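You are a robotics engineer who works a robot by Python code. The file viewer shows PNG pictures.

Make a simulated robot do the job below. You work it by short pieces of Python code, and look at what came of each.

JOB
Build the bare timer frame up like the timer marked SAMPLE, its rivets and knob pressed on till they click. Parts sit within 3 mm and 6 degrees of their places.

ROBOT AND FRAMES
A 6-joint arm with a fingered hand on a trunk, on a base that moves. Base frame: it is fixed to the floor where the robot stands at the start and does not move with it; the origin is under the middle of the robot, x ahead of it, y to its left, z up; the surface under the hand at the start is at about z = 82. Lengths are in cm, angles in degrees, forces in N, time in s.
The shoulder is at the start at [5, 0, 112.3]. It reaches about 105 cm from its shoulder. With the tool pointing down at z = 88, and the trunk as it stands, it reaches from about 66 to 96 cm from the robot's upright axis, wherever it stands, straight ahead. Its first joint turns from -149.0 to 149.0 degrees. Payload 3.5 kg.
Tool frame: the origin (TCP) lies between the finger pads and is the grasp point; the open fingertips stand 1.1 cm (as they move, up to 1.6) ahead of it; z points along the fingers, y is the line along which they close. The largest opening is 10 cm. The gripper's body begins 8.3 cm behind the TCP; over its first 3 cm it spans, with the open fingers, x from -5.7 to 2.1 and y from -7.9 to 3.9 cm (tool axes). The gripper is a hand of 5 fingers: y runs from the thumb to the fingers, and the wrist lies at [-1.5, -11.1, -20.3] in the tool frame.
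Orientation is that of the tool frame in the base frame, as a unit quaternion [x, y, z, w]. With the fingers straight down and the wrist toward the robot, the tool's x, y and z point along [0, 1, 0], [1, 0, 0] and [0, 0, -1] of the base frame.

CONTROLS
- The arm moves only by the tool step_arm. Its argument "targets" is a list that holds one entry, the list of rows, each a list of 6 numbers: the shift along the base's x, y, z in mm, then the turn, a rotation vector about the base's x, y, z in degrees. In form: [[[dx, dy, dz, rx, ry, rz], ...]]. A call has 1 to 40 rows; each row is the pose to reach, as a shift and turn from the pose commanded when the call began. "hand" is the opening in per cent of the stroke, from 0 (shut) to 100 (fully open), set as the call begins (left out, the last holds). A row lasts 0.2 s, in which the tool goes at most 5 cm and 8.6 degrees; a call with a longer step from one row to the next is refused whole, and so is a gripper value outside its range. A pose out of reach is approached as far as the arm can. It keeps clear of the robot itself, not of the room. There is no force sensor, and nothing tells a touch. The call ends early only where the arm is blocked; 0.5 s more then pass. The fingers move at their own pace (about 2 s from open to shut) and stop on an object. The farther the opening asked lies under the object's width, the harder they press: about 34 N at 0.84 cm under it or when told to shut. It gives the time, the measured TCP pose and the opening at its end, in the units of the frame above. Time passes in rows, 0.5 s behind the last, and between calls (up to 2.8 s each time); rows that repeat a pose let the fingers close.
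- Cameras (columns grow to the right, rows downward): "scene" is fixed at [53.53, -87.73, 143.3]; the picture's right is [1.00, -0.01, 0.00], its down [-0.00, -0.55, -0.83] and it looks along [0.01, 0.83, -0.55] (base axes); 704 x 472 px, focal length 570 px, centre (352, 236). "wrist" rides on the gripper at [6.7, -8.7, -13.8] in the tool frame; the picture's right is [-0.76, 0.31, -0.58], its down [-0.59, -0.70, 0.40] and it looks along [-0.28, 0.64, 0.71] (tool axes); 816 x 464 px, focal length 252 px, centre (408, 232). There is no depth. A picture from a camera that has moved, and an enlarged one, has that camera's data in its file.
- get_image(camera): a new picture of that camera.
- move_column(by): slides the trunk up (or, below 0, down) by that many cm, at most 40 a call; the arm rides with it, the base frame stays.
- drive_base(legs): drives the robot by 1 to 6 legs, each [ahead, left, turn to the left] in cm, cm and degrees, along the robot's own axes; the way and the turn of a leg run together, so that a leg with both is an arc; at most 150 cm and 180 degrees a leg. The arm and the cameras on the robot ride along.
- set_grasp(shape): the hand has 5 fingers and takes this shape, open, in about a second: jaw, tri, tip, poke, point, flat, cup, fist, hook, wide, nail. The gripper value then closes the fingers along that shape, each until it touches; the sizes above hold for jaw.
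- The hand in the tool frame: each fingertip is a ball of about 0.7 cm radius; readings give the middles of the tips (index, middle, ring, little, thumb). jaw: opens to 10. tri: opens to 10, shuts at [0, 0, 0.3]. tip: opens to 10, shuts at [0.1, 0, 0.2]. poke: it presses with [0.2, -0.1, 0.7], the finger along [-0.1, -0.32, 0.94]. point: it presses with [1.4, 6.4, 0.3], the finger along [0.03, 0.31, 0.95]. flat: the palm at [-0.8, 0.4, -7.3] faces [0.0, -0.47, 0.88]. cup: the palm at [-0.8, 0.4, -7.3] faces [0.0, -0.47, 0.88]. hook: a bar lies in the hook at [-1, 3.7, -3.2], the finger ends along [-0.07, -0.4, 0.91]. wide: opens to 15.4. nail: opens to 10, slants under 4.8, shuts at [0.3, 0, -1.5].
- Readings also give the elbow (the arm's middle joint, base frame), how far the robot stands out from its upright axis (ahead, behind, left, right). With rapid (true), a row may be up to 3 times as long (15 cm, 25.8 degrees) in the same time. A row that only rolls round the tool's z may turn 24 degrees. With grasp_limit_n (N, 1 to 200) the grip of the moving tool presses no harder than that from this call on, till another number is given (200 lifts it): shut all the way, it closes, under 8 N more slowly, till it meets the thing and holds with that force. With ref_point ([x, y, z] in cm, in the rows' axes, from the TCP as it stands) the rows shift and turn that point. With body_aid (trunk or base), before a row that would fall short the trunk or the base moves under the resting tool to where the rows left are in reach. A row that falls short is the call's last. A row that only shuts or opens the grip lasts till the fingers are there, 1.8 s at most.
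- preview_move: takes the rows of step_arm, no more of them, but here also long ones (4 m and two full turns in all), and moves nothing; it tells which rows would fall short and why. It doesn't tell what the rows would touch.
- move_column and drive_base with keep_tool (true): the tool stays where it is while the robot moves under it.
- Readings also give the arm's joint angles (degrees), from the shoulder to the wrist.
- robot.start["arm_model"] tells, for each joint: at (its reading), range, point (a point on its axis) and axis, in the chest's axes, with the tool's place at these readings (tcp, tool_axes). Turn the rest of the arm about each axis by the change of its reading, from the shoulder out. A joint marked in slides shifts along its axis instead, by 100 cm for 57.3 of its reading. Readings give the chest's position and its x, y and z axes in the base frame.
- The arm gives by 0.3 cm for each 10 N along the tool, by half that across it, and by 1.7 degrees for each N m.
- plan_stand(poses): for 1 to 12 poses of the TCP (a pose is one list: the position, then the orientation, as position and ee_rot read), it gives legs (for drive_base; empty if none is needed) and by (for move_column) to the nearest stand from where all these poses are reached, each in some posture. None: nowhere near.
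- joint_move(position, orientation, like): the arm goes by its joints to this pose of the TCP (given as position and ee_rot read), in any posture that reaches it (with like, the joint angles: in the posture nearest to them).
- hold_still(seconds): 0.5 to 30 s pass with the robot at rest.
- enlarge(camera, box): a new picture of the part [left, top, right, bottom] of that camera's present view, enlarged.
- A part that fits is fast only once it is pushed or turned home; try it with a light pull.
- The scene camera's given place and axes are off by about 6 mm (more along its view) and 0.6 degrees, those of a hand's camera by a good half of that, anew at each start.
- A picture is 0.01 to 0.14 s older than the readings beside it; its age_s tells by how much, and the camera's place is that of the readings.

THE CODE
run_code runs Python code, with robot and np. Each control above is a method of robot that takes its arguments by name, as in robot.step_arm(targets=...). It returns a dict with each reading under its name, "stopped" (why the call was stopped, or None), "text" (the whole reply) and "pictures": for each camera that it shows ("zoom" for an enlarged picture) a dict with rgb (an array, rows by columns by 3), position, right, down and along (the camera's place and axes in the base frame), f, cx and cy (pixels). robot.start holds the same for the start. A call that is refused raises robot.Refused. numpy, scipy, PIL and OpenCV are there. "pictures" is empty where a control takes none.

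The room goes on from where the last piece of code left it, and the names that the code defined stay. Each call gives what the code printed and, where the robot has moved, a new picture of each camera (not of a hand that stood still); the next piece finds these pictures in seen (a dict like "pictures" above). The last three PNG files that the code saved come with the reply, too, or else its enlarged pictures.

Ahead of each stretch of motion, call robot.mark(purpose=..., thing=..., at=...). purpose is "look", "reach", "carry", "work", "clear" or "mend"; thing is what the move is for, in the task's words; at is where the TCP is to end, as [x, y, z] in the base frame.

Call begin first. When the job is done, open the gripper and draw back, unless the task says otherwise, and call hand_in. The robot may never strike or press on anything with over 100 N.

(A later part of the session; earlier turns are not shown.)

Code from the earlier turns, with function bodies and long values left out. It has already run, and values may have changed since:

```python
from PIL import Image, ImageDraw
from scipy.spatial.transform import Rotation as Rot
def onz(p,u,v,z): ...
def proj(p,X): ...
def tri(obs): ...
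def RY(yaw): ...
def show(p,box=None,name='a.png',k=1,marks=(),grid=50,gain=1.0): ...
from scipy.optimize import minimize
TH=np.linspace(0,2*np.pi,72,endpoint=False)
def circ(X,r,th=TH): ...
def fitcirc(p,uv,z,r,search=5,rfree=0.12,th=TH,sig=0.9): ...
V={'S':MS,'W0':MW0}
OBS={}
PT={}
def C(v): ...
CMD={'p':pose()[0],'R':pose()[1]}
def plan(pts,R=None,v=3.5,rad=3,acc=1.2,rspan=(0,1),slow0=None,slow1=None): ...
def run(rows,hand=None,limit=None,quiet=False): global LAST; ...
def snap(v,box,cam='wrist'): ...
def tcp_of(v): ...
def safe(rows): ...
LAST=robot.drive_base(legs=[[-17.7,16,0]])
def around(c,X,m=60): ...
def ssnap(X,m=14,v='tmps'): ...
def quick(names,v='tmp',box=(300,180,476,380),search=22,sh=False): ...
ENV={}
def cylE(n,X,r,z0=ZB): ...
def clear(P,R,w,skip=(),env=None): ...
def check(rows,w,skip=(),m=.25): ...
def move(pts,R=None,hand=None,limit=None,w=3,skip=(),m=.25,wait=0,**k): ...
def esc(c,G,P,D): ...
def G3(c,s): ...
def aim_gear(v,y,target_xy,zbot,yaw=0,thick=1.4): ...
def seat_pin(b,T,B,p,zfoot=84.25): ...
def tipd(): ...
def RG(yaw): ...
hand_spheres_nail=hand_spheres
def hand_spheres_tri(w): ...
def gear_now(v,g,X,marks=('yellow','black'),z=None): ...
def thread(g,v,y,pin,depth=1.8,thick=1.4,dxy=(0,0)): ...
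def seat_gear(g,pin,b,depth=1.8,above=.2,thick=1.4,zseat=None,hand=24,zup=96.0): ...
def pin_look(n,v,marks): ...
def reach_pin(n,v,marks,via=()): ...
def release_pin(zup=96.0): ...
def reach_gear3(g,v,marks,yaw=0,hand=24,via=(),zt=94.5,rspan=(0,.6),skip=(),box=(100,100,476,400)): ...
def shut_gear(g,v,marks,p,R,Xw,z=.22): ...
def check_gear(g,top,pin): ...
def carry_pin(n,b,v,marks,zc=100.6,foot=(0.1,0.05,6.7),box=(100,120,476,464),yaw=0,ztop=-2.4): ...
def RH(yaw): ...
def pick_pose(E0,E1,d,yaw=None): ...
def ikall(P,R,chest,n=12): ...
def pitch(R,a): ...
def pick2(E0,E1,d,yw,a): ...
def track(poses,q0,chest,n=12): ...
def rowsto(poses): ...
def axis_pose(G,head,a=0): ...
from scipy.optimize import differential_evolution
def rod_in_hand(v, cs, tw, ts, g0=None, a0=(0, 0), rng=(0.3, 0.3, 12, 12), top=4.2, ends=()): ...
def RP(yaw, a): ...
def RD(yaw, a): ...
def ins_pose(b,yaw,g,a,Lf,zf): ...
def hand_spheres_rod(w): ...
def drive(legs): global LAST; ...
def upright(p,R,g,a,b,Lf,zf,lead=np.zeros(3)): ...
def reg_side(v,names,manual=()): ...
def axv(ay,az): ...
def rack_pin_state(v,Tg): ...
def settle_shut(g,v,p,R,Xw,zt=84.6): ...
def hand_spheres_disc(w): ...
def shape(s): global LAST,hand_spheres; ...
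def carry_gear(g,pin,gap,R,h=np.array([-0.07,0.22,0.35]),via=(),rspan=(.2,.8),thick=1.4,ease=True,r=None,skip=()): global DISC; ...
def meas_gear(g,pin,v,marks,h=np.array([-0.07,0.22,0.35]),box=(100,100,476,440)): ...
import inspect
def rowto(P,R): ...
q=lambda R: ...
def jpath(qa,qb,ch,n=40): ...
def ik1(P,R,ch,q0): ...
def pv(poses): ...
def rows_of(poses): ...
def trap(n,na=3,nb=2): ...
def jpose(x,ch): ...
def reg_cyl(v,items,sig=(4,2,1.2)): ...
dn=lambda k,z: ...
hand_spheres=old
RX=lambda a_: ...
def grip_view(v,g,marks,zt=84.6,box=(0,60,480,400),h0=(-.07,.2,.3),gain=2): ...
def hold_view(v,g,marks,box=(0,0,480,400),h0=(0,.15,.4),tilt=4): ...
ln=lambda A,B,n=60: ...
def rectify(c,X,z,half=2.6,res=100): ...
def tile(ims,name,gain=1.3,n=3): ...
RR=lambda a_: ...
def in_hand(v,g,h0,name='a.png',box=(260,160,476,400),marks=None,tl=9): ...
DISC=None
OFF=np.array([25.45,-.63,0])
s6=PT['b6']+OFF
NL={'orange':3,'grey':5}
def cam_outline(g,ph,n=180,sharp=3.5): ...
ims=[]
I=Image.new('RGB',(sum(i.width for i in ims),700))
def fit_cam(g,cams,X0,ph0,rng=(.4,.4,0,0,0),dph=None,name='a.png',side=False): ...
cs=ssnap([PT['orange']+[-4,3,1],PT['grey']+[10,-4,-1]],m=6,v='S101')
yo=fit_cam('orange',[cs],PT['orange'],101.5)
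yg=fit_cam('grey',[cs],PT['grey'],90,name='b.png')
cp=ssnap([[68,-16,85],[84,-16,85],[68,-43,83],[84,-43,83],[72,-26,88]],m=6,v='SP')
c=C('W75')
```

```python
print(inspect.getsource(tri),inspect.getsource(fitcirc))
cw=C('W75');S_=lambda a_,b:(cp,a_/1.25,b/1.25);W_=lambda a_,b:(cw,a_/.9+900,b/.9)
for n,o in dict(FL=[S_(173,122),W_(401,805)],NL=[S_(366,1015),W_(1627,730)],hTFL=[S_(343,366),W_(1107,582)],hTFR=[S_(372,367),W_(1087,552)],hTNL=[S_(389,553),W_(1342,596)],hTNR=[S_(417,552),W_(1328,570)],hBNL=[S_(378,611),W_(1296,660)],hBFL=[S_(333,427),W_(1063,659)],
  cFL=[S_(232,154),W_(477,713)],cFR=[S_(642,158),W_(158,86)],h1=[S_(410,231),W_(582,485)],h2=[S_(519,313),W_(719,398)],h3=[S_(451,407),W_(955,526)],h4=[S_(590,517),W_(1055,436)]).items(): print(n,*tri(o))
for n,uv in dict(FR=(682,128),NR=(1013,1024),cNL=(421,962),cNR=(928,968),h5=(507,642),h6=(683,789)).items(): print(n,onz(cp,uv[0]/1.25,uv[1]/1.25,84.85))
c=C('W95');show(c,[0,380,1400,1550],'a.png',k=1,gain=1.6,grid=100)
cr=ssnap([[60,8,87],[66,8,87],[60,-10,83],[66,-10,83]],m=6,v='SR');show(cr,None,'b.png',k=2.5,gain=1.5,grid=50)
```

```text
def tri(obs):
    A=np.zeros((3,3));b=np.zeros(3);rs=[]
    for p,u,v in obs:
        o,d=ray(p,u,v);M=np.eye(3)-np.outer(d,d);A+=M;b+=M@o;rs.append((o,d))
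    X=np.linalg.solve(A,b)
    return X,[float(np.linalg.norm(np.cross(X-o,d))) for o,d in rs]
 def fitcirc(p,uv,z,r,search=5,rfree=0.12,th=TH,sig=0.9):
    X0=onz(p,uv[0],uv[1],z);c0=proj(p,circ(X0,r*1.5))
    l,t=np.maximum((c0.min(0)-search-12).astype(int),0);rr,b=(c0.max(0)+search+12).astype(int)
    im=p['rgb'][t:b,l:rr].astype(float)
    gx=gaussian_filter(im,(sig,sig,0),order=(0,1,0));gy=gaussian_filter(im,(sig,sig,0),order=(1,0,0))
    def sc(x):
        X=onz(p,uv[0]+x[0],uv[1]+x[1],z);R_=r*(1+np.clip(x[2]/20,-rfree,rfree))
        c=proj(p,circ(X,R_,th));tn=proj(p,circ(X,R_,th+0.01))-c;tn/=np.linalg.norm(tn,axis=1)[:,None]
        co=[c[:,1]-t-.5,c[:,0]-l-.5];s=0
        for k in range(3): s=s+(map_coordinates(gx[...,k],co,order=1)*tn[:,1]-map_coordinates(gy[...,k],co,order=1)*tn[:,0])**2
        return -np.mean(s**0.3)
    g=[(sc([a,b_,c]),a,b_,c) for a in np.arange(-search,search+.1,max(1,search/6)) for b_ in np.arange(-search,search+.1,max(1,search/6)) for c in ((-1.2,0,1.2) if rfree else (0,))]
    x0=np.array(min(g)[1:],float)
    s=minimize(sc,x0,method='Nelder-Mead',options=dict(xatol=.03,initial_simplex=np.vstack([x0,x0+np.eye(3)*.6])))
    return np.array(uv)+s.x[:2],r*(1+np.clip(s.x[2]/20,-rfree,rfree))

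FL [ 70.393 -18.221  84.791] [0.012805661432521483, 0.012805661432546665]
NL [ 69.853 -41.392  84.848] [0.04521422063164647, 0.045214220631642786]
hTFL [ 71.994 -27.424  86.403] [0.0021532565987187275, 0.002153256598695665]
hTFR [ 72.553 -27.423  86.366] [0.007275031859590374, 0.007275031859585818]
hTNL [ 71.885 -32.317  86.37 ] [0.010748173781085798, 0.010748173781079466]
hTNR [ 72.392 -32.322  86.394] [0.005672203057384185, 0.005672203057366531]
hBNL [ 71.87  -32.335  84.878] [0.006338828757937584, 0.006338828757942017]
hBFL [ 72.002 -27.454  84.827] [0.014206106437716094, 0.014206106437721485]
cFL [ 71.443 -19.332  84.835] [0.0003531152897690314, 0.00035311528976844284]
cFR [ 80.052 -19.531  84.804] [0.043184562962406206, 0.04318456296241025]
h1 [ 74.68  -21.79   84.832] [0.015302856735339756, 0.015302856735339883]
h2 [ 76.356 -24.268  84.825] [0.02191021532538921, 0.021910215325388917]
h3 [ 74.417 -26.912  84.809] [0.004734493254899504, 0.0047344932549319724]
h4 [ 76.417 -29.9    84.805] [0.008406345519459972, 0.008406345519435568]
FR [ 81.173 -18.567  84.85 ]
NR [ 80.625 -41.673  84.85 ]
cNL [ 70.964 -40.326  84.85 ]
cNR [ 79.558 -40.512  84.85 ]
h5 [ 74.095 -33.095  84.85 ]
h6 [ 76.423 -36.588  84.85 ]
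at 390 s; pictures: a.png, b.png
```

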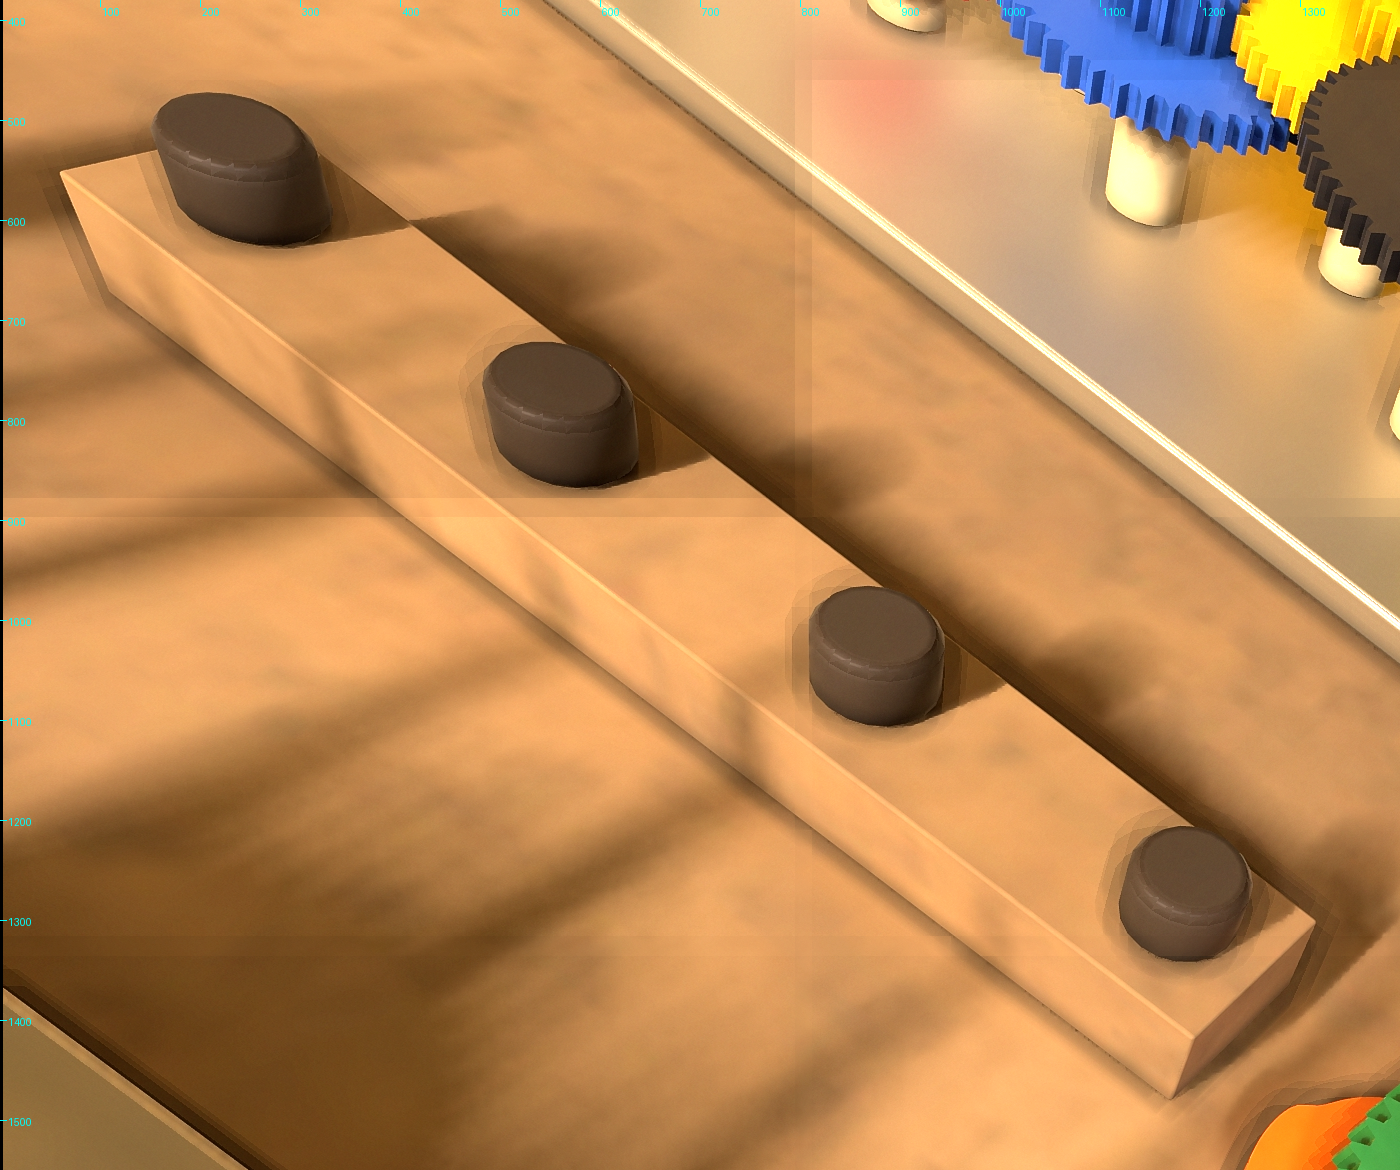

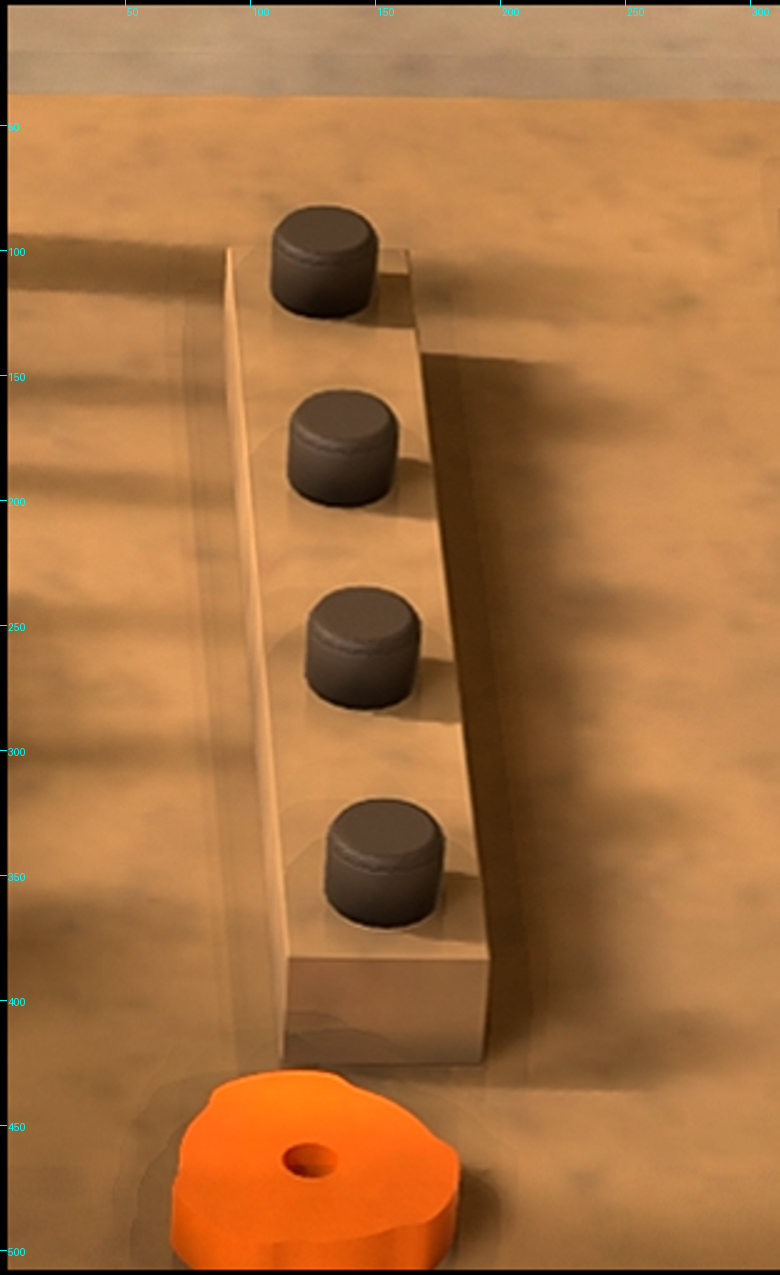

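```python
cw=C('W95');S_=lambda a_,b:(cr,a_/2.5,b/2.5);W_=lambda a_,b:(cw,a_,b+380)
for n,o in dict(v4=[S_(325,230),W_(231,126)],v3=[S_(343,415),W_(554,379)],v2=[S_(364,613),W_(877,623)],v1=[S_(386,826),W_(1190,864)],kNL=[S_(288,957),W_(1193,1038)],kNR=[S_(489,958),W_(1314,921)],kB=[S_(283,1064),W_(1171,1097)],kFL=[S_(228,248),W_(62,172)]).items():
    X,r_=tri(o);print(n,X,np.round(r_,3))
    if n[0]=='v': PT[n]=X
def fit_cyl(cams,X0,r,H,bev=.12,rng=(.4,.4,.3,0,0),name='a.png',free=False,wts=None,tmask=None):
    # upright cylinder with bevelled top: X0 is the top's centre
    cams=[around(c,np.vstack([circ(np.array(X0),r+.6),circ(np.array(X0)-[0,0,H],r+.6)]),30) for c in cams];X0=np.array(X0,float);Dc=np.c_[-np.sin(TH),np.cos(TH),0*TH]
    def parts(x,c):
        r_,H_,b_=(r+x[5],H+x[6],bev+x[7]) if free else(r,H,bev)
        Rm=Rot.from_rotvec(np.radians([x[3],x[4],0])).as_matrix();T=X0+x[:3];d=Rm.T@(c['position']-T);L=circ([0,0,0],1);near=(L[:,:2]@d[:2])>r_
        out=[(L*(r_-b_),Dc),((L*r_-[0,0,H_])[near],Dc[near])]
        dd=d[:2]/np.linalg.norm(d[:2]);an=np.arccos(min(r_/np.linalg.norm(d[:2]),1))
        for s in(1,-1):
            e=np.array([[np.cos(s*an),-np.sin(s*an)],[np.sin(s*an),np.cos(s*an)]])@dd;zz=np.linspace(-H_+.08,-b_-.08,12)
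            out.append((np.c_[np.tile(e*r_,(12,1)),zz],np.tile([0,0,1.],(12,1))))
        return [(P@Rm.T+T,D@Rm.T) for P,D in out]
    def sc(x,Gs): return -sum(w*esc(c,G,P,D).mean() for c,G in zip(cams,Gs) for w,(P,D) in zip((1,1,.5,.5),parts(x,c)) if len(P))
    bd=[(-r_-1e-6,r_+1e-6) for r_ in rng]+([(-.15,.15),(-.3,.3),(-.1,.2)] if free else[]);Gs=[G3(c,2 if c['cam']=='wrist' else 1.2) for c in cams]
    x=differential_evolution(sc,bd,args=(Gs,),seed=2,tol=1e-3,popsize=16,maxiter=150,polish=False,recombination=.9).x
    Gs=[G3(c,1.1 if c['cam']=='wrist' else .8) for c in cams];st=np.r_[np.array([.02,.02,.02,.5,.5])*[r_>0 for r_ in rng],[.01]*(3 if free else 0)]+1e-9
    x=minimize(sc,x,args=(Gs,),method='Nelder-Mead',options=dict(initial_simplex=np.vstack([x,x+np.diag(st)]),maxfev=600,xatol=2e-3,fatol=1e-3)).x
    ims=[show(c,None,None,k=460/c['rgb'].shape[0],gain=1.6,grid=0,marks=[proj(c,P) for P,D in parts(x,c) if len(P)]) for c in cams]
    I=Image.new('RGB',(sum(i.width for i in ims),460));x_=0
    for i in ims: I.paste(i,(x_,0));x_+=i.width
    I.save(name);y=np.r_[X0+x[:3],x[3:]];print('top',y[:3],'tilt',y[3:5],(np.array([r,H,bev])+x[5:]) if free else'');return y
yk=fit_cyl([C('W78'),C('W82'),C('S101')],[76.6,-14.9,84.85],1.45,1.6,.25,rng=(.6,.6,.3,0,0),free=True)
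yv=fit_cyl([C('W94'),C('W82'),cr],PT['v1'],.7,1.0,.12,free=True,name='b.png')
```

```text
v4 [62.976  6.88  85.852] [0.07 0.07]
v3 [62.862  2.465 85.791] [0.053 0.053]
v2 [62.766 -2.033 85.81 ] [0.061 0.061]
v1 [62.664 -6.481 85.784] [0.06 0.06]
kNL [61.462 -7.681 84.746] [0.046 0.046]
kNR [63.803 -7.73  84.758] [0.04 0.04]
kB [61.488 -7.664 83.176] [0.058 0.058]
kFL [61.835  8.076 84.833] [0.059 0.059]
top [ 76.244 -15.108  84.973] tilt [0. 0.] [1.495 1.715 0.167]
top [62.615 -6.619 85.753] tilt [-0. -0.] [0.695 0.874 0.044]
at 390 s; pictures: a.png, b.png
```

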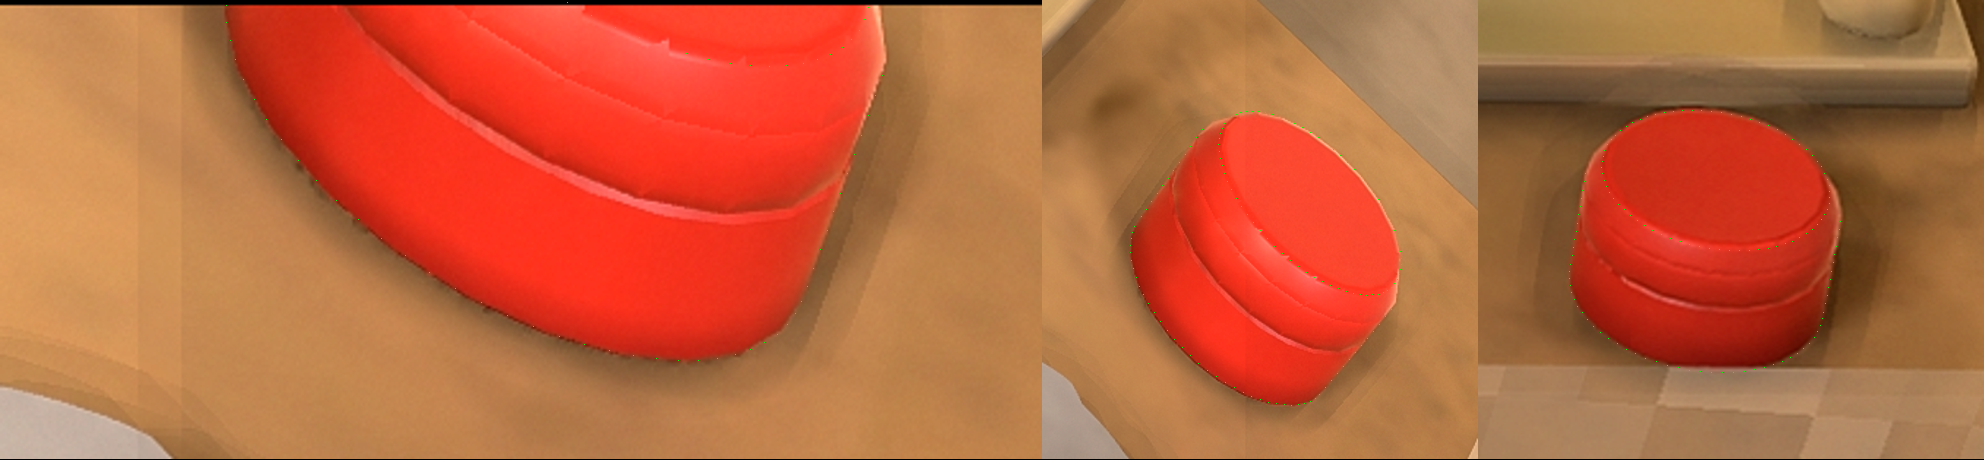

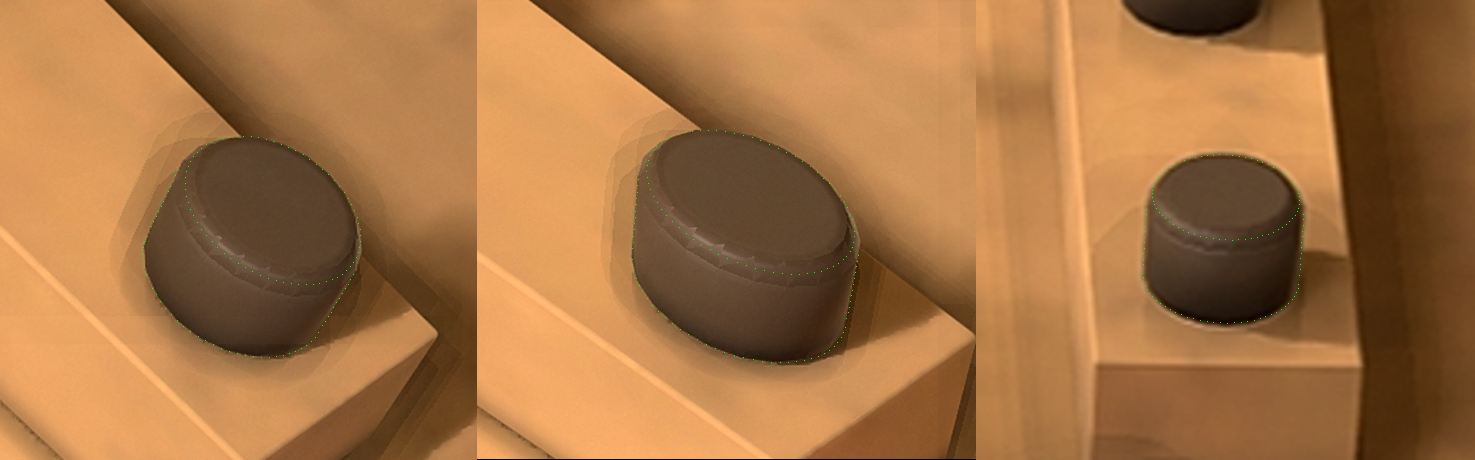

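```python
PT['orange']=np.r_[yo[:2],84.0];PT['grey']=np.r_[yg[:2],84.0];PT['knob']=yk[:3].copy()
for k in [k for k in OBS if k[1] in('orange','grey')]: del OBS[k]
for n in('v1','v2','v3','v4'): PT[n]=np.r_[PT[n][:2]+[-.05,-.13],85.8];cylE(n,PT[n],.7)
ENV['rivrack']=('b',np.array([61.45,-7.75,83.2]),np.array([64.2,8.1,84.8]))
cylE('knob',PT['knob'],1.5);cylE('orange',PT['orange'],1.7);cylE('grey',PT['grey'],1.7)
ENV['plate']=('b',np.array([69.9,-41.7,83.2]),np.array([81.2,-18.2,84.85]));ENV['handle']=('b',np.array([71.85,-32.35,84.8]),np.array([72.6,-27.4,86.45]))
ENV['sample']=('b',np.array([69.55,-11.65,83.2]),np.array([81,11.9,84.1]));ENV['sampletop']=('b',np.array([69.55,-11.65,91.8]),np.array([81,11.9,94.2]))
ENV['samplein']=('b',np.array([70.6,-10.1,84]),np.array([80.5,11.5,92]))
for k in('pNL','pNR','pFL','pFR'): cylE('s'+k,PT[k]+OFF+[0,0,1.5],.7)
ENV['sign']=('b',np.array([80,-9,84]),np.array([84,10,98]))
def hand_spheres_nailc(w):
    S,lab=hand_spheres_nail(w)
    if DISC is None: return S,lab
    h_,r_,zb=DISC;th=np.linspace(0,2*np.pi,24,endpoint=False)
    P_=np.vstack([np.c_[h_[0]+rr*np.cos(th),h_[1]+rr*np.sin(th),np.full(24,h_[2]+zb-.25),np.full(24,.25)] for rr in(max(r_-.25,0),r_*.4)])
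    return np.vstack([S,P_]),lab+['part']*len(P_)
old=hand_spheres;hand_spheres=hand_spheres_nailc;hc=np.array([.25,0,-1.55])
for g,yaws in(('orange',(-90,-77,-65,-55,-45,0,20,30,45)),('grey',(-70,-55,-45,-35,-20,0,10,20,30,45))):
    for yaw in yaws:
        R_=RY(yaw);print(g,'pick',yaw,clear(PT[g]-R_@hc,R_,4.3,(g,'board','table')))
for zt in(90.82,91.62):
  for yaw in(-40,-30,-20,-10,0,10,20,30,40):
    R_=RY(yaw);print('place',zt,yaw,[clear(np.r_[PT['b6'][:2],zt+.3]-R_@hc,R_,w,('pin6','green')) for w in(3,4.2)])
hand_spheres=old
```

```text
orange pick -90 (-0.75, 'rivrack', 'thumb')
orange pick -77 (-0.1, 'rivrack', 'thumb')
orange pick -65 (0.5, 'rivrack', 'thumb')
orange pick -55 (0.63, 'pNR', 'palm')
orange pick -45 (0.96, 'pNR', 'palm')
orange pick 0 (0.17, 'frame', 'thumb')
orange pick 20 (0.96, 'rivrack', 'index')
orange pick 30 (0.29, 'rivrack', 'index')
orange pick 45 (-0.74, 'rivrack', 'index')
grey pick -70 (-1.58, 'sampletop', 'palm')
grey pick -55 (-1.02, 'sampletop', 'palm')
grey pick -45 (-0.64, 'sampletop', 'palm')
grey pick -35 (-0.3, 'sampletop', 'palm')
grey pick -20 (-0.52, 'knob', 'index')
grey pick 0 (-0.34, 'knob', 'index')
grey pick 10 (0.33, 'knob', 'index')
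grey pick 20 (0.21, 'sampletop', 'palm')
grey pick 30 (-0.15, 'samplein', 'index')
grey pick 45 (-1.28, 'samplein', 'index')
place 90.82 -40 [(0.13, 'pNR', 'index'), (-0.08, 'pNR', 'index')]
place 90.82 -30 [(0.43, 'pNR', 'middle'), (0.43, 'pNR', 'middle')]
place 90.82 -20 [(0.52, 'pNR', 'middle'), (0.52, 'pNR', 'middle')]
place 90.82 -10 [(0.59, 'pNR', 'ring'), (0.59, 'pNR', 'ring')]
place 90.82 0 [(0.46, 'pNR', 'ring'), (0.46, 'pNR', 'ring')]
place 90.82 10 [(0.55, 'pNR', 'ring'), (0.55, 'pNR', 'ring')]
place 90.82 20 [(0.61, 'pNL', 'thumb'), (0.23, 'pNL', 'thumb')]
place 90.82 30 [(0.44, 'pNL', 'thumb'), (-0.05, 'pNL', 'thumb')]
place 90.82 40 [(0.67, 'pNL', 'thumb'), (0.23, 'pNL', 'thumb')]
place 91.62 -40 [(0.23, 'pin5', 'thumb'), (0.21, 'pin5', 'thumb')]
place 91.62 -30 [(0.9, 'pin5', 'thumb'), (0.87, 'pNR', 'index')]
place 91.62 -20 [(1.06, 'pNR', 'middle'), (1.06, 'pNR', 'middle')]
place 91.62 -10 [(1.28, 'pNR', 'middle'), (1.28, 'pNR', 'middle')]
place 91.62 0 [(1.22, 'pNR', 'ring'), (1.22, 'pNR', 'ring')]
place 91.62 10 [(1.27, 'pNR', 'ring'), (1.12, 'pNL', 'thumb')]
place 91.62 20 [(0.91, 'pNL', 'thumb'), (0.49, 'pNL', 'thumb')]
place 91.62 30 [(0.71, 'pNL', 'thumb'), (0.17, 'pNL', 'thumb')]
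place 91.62 40 [(0.88, 'pNL', 'thumb'), (0.36, 'pNL', 'thumb')]
at 390 s; pictures: none, as the robot has not moved
```

```python
def shape(s):
    global LAST,hand_spheres
    LAST=robot.set_grasp(shape=s);hand_spheres=hand_spheres_nailc if s=='nail' else hand_spheres_disc
    print(LAST['time_s'],LAST['position'],LAST['fingertips'],LAST['stopped'])
HELD=None;DISC=None
Rb=RY(20);Pp=PT['orange']-Rb@hc
robot.mark(purpose='reach',thing='orange cam',at=Pp.round(2).tolist())
drive([[6.9,0,0]]);shape('nail')
Ph=Pp+[0,0,1.0]
move([np.r_[Pp[:2],92.5],Ph],Rb,hand=42,limit=5,rad=[2.5],w=4.3,skip=('orange','board','table'),slow1=(2,.8),rspan=(0,.6),m=.4,v=2.2)
v='W102';p,R=quick(['pNR'],v,box=(200,150,480,420));c=C(v)
yo=fit_cam('orange',[c],PT['orange'],101.1,dph=10);print(R.T@(yo[:3]-p),LAST['fingertips'])
cs=ssnap([PT['orange']+[6,2,4],PT['orange']-[6,3,1.5]],m=8,v='S102');show(cs,None,'b.png',k=2.2,gain=1.5)
```

```text
391.1 [-19.07, -10.11, -0.4] [57.44 -5.68 96.05] None 8.73494705192882
392.1 [57.67, -5.75, 95.96] [[0.06, 5.48, 0.0], [-0.89, -0.95, -2.6], [-2.29, -1.68, -4.08], [-3.31, -1.62, -4.72], [0.07, -5.81, 0.33]] None
clearance (1.06, 'rivrack', 'index', [61.6, -10.9, 83.4])
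t 394.8 rows 11 pos [ 61.61 -10.84  83.22] err [ 0.031  0.05  -0.23 ] rot err [ 0.254 -0.038  0.204] w 4.13 tips [0.17, 2.77, -1.29] [-0.85, -1.2, -3.29] [0.15, -2.84, -1.25] stop None
W102 VN [-0.    -0.001  0.     0.015  0.001  0.007] res {'pNR': 0.0} tcp [ 61.539 -10.946  83.345] tcp-cmd [-0.04  -0.056 -0.105] rot [0.168 0.184 0.1  ]
orange top [ 61.476 -10.664  84.   ] tilt [-0.  0.] phase 101.5
[ 0.29   0.036 -0.654] [[0.17, 2.77, -1.29], [-0.85, -1.2, -3.29], [-2.36, -1.78, -4.12], [-3.42, -1.57, -4.88], [0.15, -2.84, -1.25]]
at 395 s; pictures: scene, wrist, a.png, b.png
```

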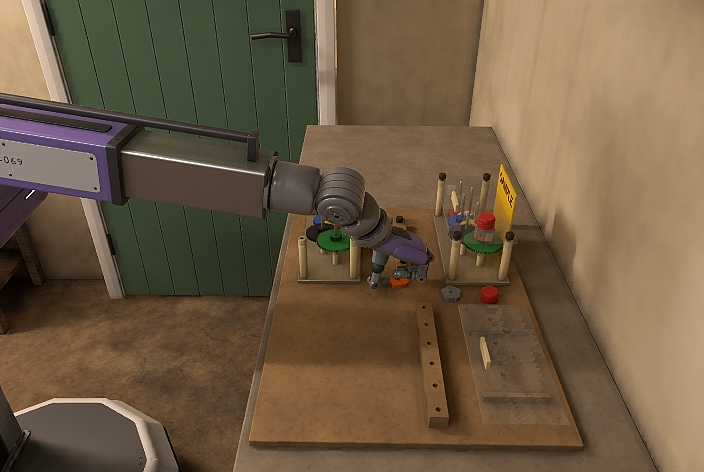

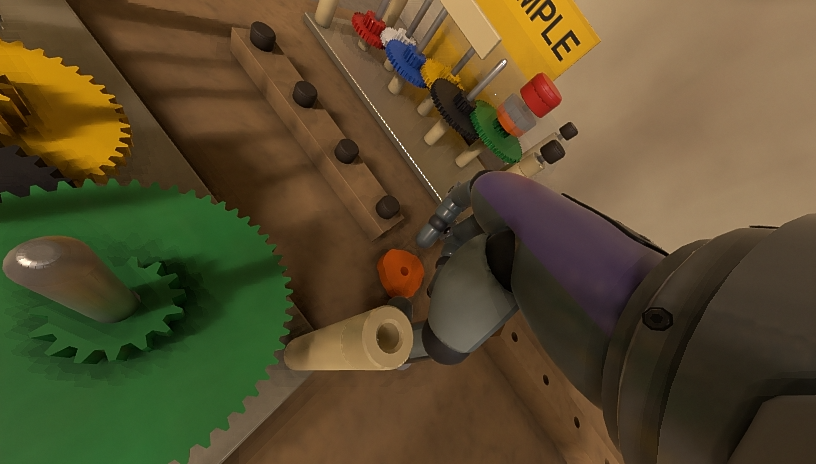

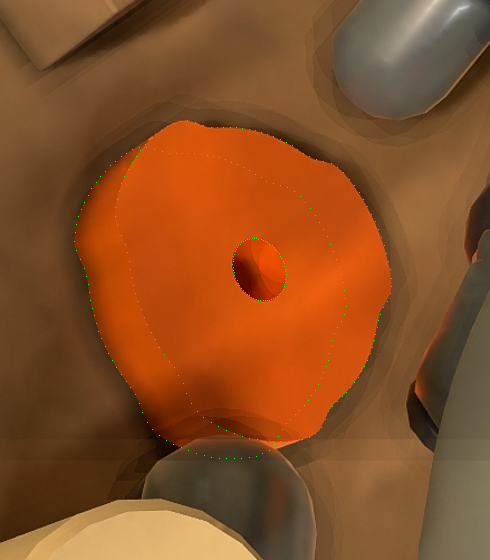

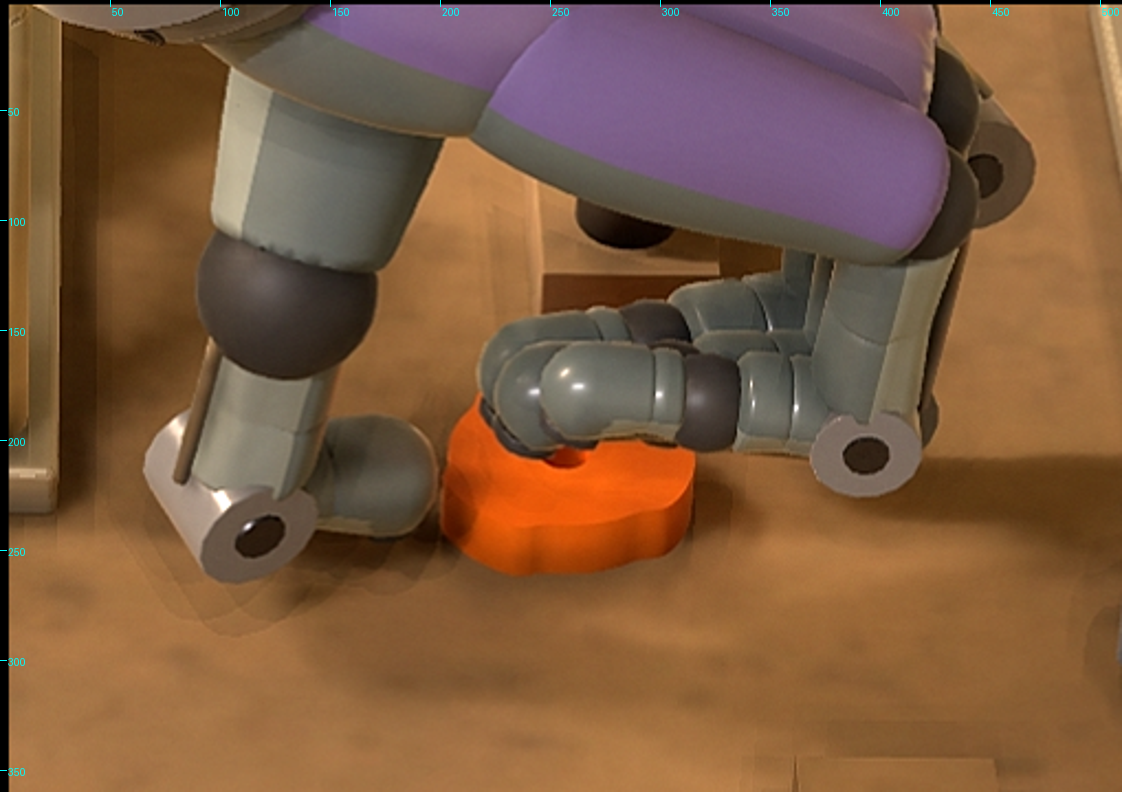

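```python
c=C('W102');p,R=tcp_of('W102');t=np.array(LAST['fingertips'])
def ballo(c,X,r):
    d=X-c['position'];D=np.linalg.norm(d);d/=D;a_=np.cross(d,[0,0,1.]);a_/=np.linalg.norm(a_);b=np.cross(d,a_)
    return proj(c,X-d*r*r/D+r*np.sqrt(1-(r/D)**2)*(np.cos(TH)[:,None]*a_+np.sin(TH)[:,None]*b))
u=proj(c,PT['orange']);mk=[ballo(c,p+R@t[0],.63),ballo(c,p+R@t[4],.76),proj(c,p+R@t[0]),proj(c,p+R@t[4])]
show(c,[u[0]-220,u[1]-330,u[0]+300,u[1]+330],'a.png',k=1.8,gain=1.6,marks=mk,grid=0)
```

```text
at 395 s; pictures: a.png
```

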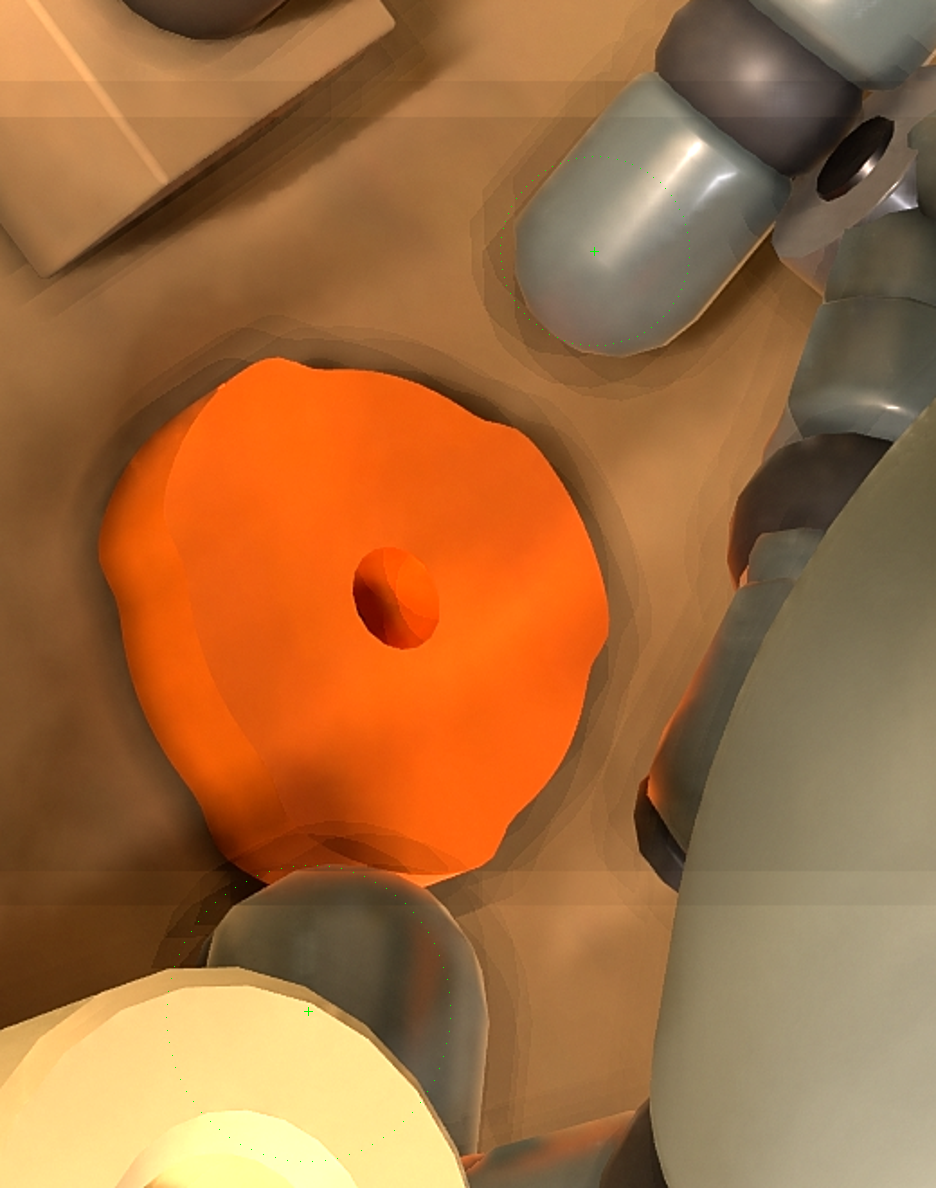

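```python
CMD['p'],CMD['R']=p.copy(),R.copy();hc=np.array([.06,0.03,-1.53])
Pn=yo[:3]-Rb@hc;r1=rowto(Pn,Rb);print(r1)
rows=np.array([np.r_[r1[:2],r1[2]*.55,r1[3:]],r1]);check(rows,4.2,('orange','board','table'),.3);safe(rows)
robot.mark(purpose='reach',thing='orange cam',at=Pn.round(2).tolist())
run(rows);run(np.zeros((4,6)),hand=0,limit=5)
robot.mark(purpose='carry',thing='orange cam onto pin 6',at=(Pn+[0,0,1.2]).round(2).tolist())
run([[0,0,1.5,0,0,0],[0,0,5,0,0,0],[0,0,12,0,0,0]])
def cam_hand(v,g,ph,h0=(.06,.03,-1.45),marks=None,box=(300,180,476,380),scene=False,tl=12,dph=12):
    if marks: p,R=quick(marks,v,box=box)
    else: snap(v,list(box));p,R=tcp_of(v)
    c=C(v);X0=p+R@np.array(h0);cs=ssnap([X0+[5,2,3],X0-[5,3,3]],m=8,v='S'+v[1:]);show(cs,None,'b.png',k=2.4,gain=1.5)
    y=fit_cam(g,[c,cs] if scene else[c],X0,ph,rng=(.45,.45,.45,tl,tl),dph=dph)
    n=R.T@Rot.from_rotvec(np.radians([y[3],y[4],0])).apply([0,0,-1.])
    print('in tool',R.T@(y[:3]-p),'normal in tool (deg)',np.degrees(np.arcsin(n[:2])).round(2));return p,R,y
p,R,y=cam_hand('W103','orange',101)
```

```text
[-0.713  2.162 -8.75  -0.168 -0.184 -0.1  ]
clearance (0.77, 'rivrack', 'index', [61.5, -10.7, 82.9])
t 395.6 rows 2 pos [ 61.6  -10.6   82.61] err [0.132 0.13  0.14 ] rot err [ 0.282 -0.197  0.204] w 4.16 tips [0.25, 2.81, -1.43] [-0.85, -1.2, -3.29] [0.15, -2.84, -1.25] stop None
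t 397.0 rows 4 pos [ 61.5  -10.68  82.63] err [0.032 0.05  0.16 ] rot err [ 0.441 -0.169  0.204] w 2.88 tips [0.3, 2.06, -1.38] [-0.87, -1.44, -3.66] [0.26, -2.18, -1.49] stop None
t 398.0 rows 3 pos [ 61.56 -10.7   83.68] err [0.092 0.03  0.01 ] rot err [0.225 0.122 0.204] w 2.73 tips [0.3, 2.06, -1.38] [-0.88, -1.63, -4.63] [0.3, -2.3, -1.56] stop None
orange top [ 61.435 -10.657  85.087] tilt [-0.383 -1.871] phase 102.2
in tool [ 0.012  0.056 -1.331] normal in tool (deg) [-1.1   1.78]
at 398 s; pictures: scene, wrist, b.png, a.png
```

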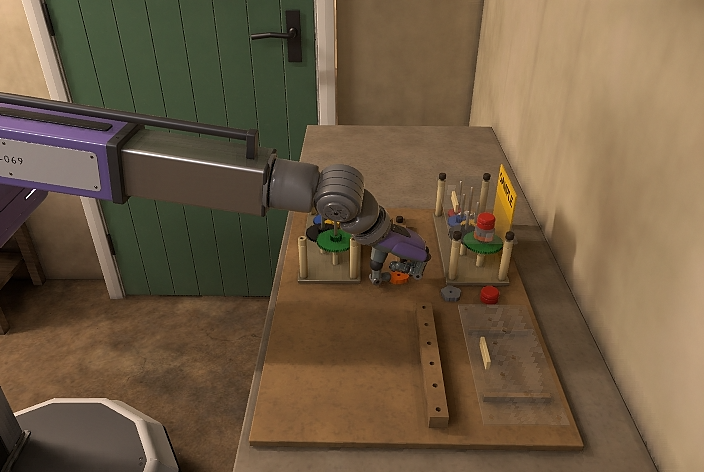

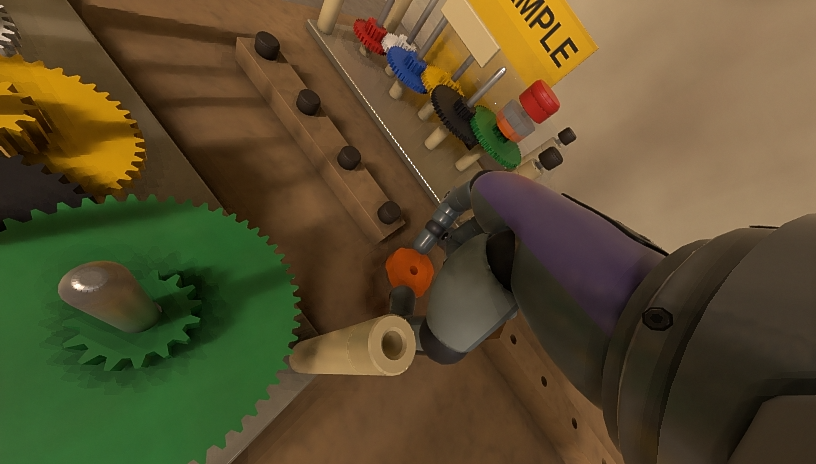

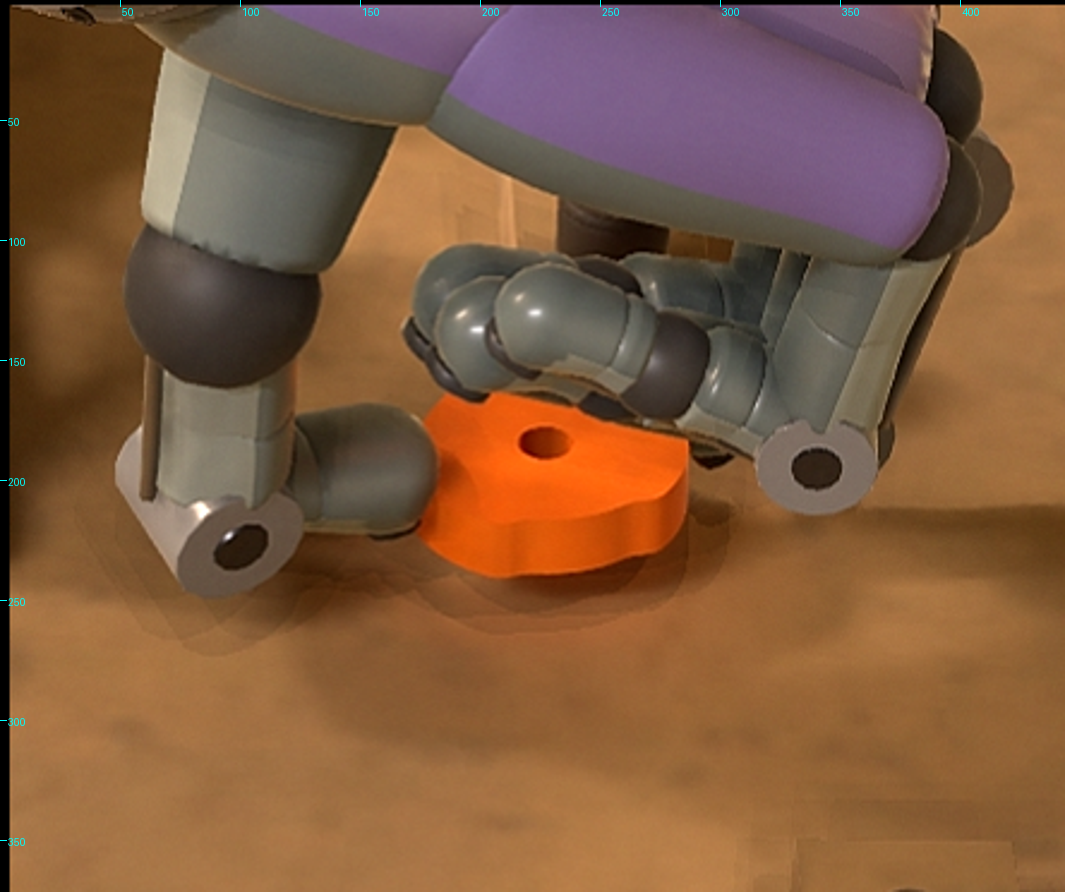

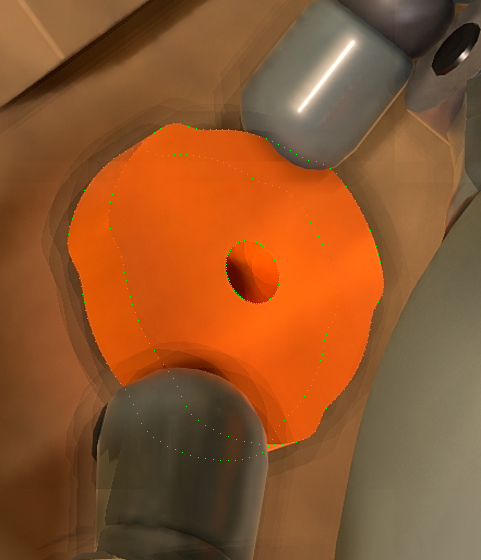

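```python
h=R.T@(y[:3]-p);ENV.pop('orange',None);DISC=(h,1.7,.8)
P=CMD['p']+[0,-.3,3.6];rows=plan([P],RY(8),v=1.6,acc=.6);print(len(rows));check(rows,2.9,('board','table'),.3);DISC=None;safe(rows)
robot.mark(purpose='carry',thing='orange cam onto pin 6',at=P.round(2).tolist())
run(rows);print(tipd())
if tipd()>3.5: p,R,y=cam_hand('W104','orange',90,h)
```

```text
5
clearance (1.08, 'rivrack', 'index', [61.5, -10.7, 83.7])
t 399.4 rows 5 pos [ 61.55 -10.9   87.33] err [0.082 0.13  0.06 ] rot err [ 0.173 -0.15   0.275] w 2.73 tips [0.3, 2.06, -1.38] [-0.89, -1.58, -4.66] [0.3, -2.3, -1.56] stop None
4.3637140144606175
orange top [ 61.472 -10.921  88.786] tilt [-0.729 -2.145] phase 90.4
in tool [ 0.007  0.062 -1.319] normal in tool (deg) [-1.2   1.85]
at 399 s; pictures: scene, wrist, b.png, a.png
```

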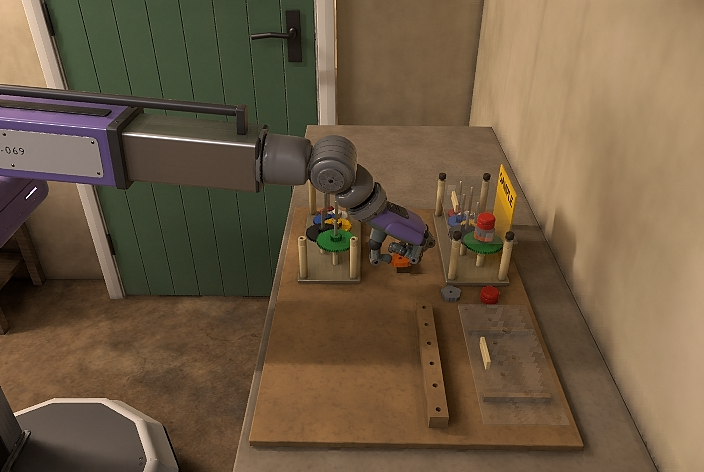

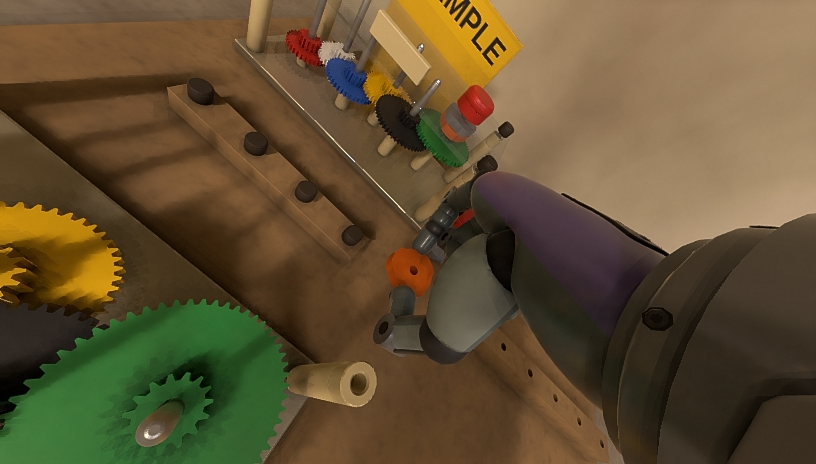

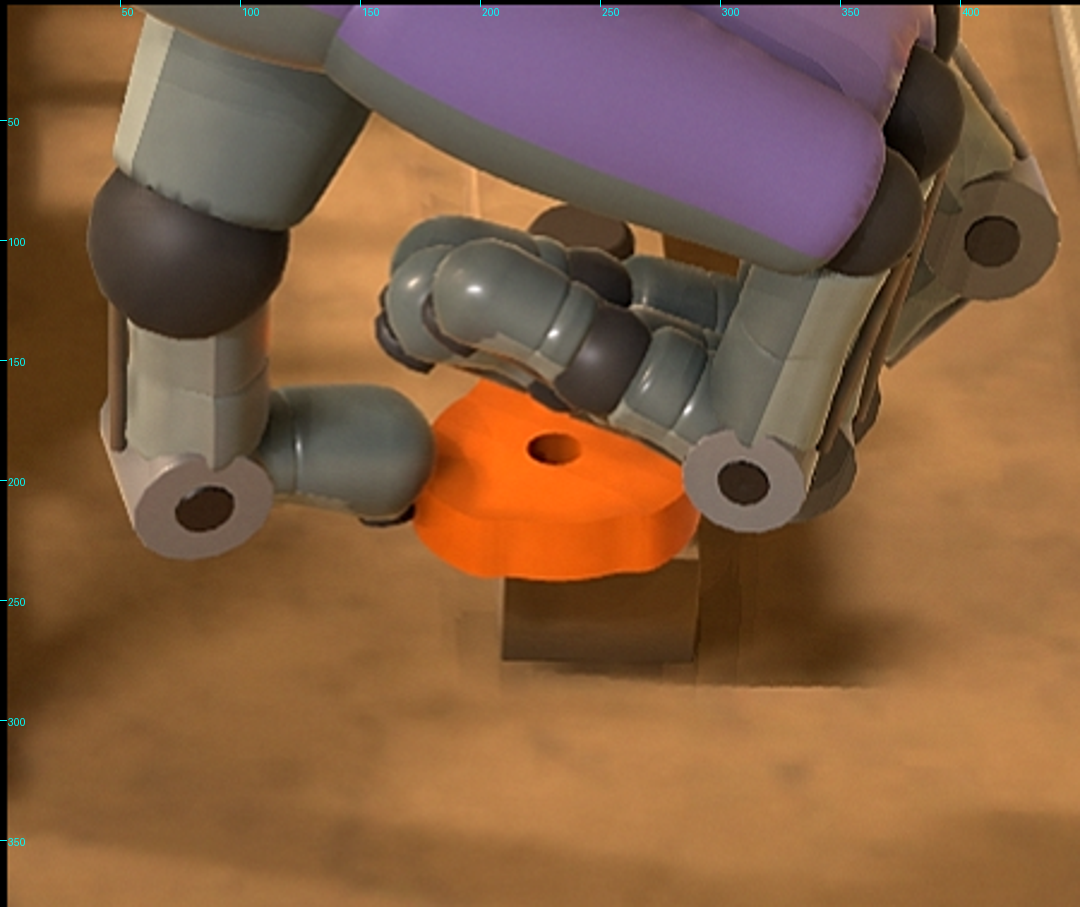

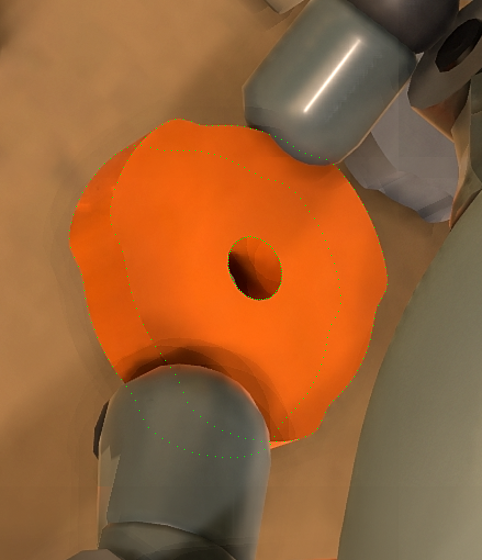

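```python
CMD['p'],CMD['R']=p.copy(),R.copy();h=R.T@(y[:3]-p);DISC=(h,1.7,.8)
Ph,Rc=aim_gear('W104',y,PT['pin6'][:2],PT['pin6'][2]+.7,yaw=58.8-y[5],thick=.8)
rows=plan([[60,-10.3,Ph[2]+.5],Ph],Rc,rad=[3],v=2.4,acc=.8,rspan=(0,.95));print(len(rows));check(rows,2.9,('board','table'),.3);DISC=None;safe(rows)
robot.mark(purpose='carry',thing='orange cam onto pin 6',at=Ph.round(2).tolist())
run(rows);print(tipd())
if tipd()>3.5:
    p,R,y=cam_hand('W105','orange',58.8,h,marks=['pFL','pFR'],box=(100,100,476,460),scene=True);print(y[:2]-PT['pin6'][:2])
```

```text
9
clearance (0.74, 'pin6', 'part', [50.6, -5.9, 93.3])
t 401.6 rows 9 pos [50.78 -5.95 92.99] err [ 0.186 -0.066 -0.264] rot err [-0.334  0.044 -0.036] w 2.69 tips [0.27, 2.09, -1.44] [-0.89, -1.58, -4.66] [0.16, -2.12, -1.51] stop None
4.21201851847781
Traceback (most recent call last):
  File "code76", line 7, in quick
    VN.pop(v,None);snap(v,list(box));it=auto(v,names,search=search);register(v)
                                                                    ~~~~~~~~^^^
  File "code37", line 11, in register
    s=least_squares(f,np.zeros(6),loss='soft_l1',f_scale=2);VN[v]=s.x
  File "code37", line 9, in f
    e=(proj(corr(V[v],CAL['W'],x),X)-u)/1.5
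       ~~~~^^^^^^^^^^^^^^^^^^^^^^^^^
  File "code3", line 13, in proj
    X=np.asarray(X,float)-np.array(p['position'])
      ~~~~~~~~~~~~~~~~~~~^~~~~~~~~~~~~~~~~~~~~~~~
ValueError: operands could not be broadcast together with shapes (0,) (3,)
at 402 s; pictures: scene, wrist, 2451_zoom.png, 2452_zoom.png, 2453_zoom.png
```

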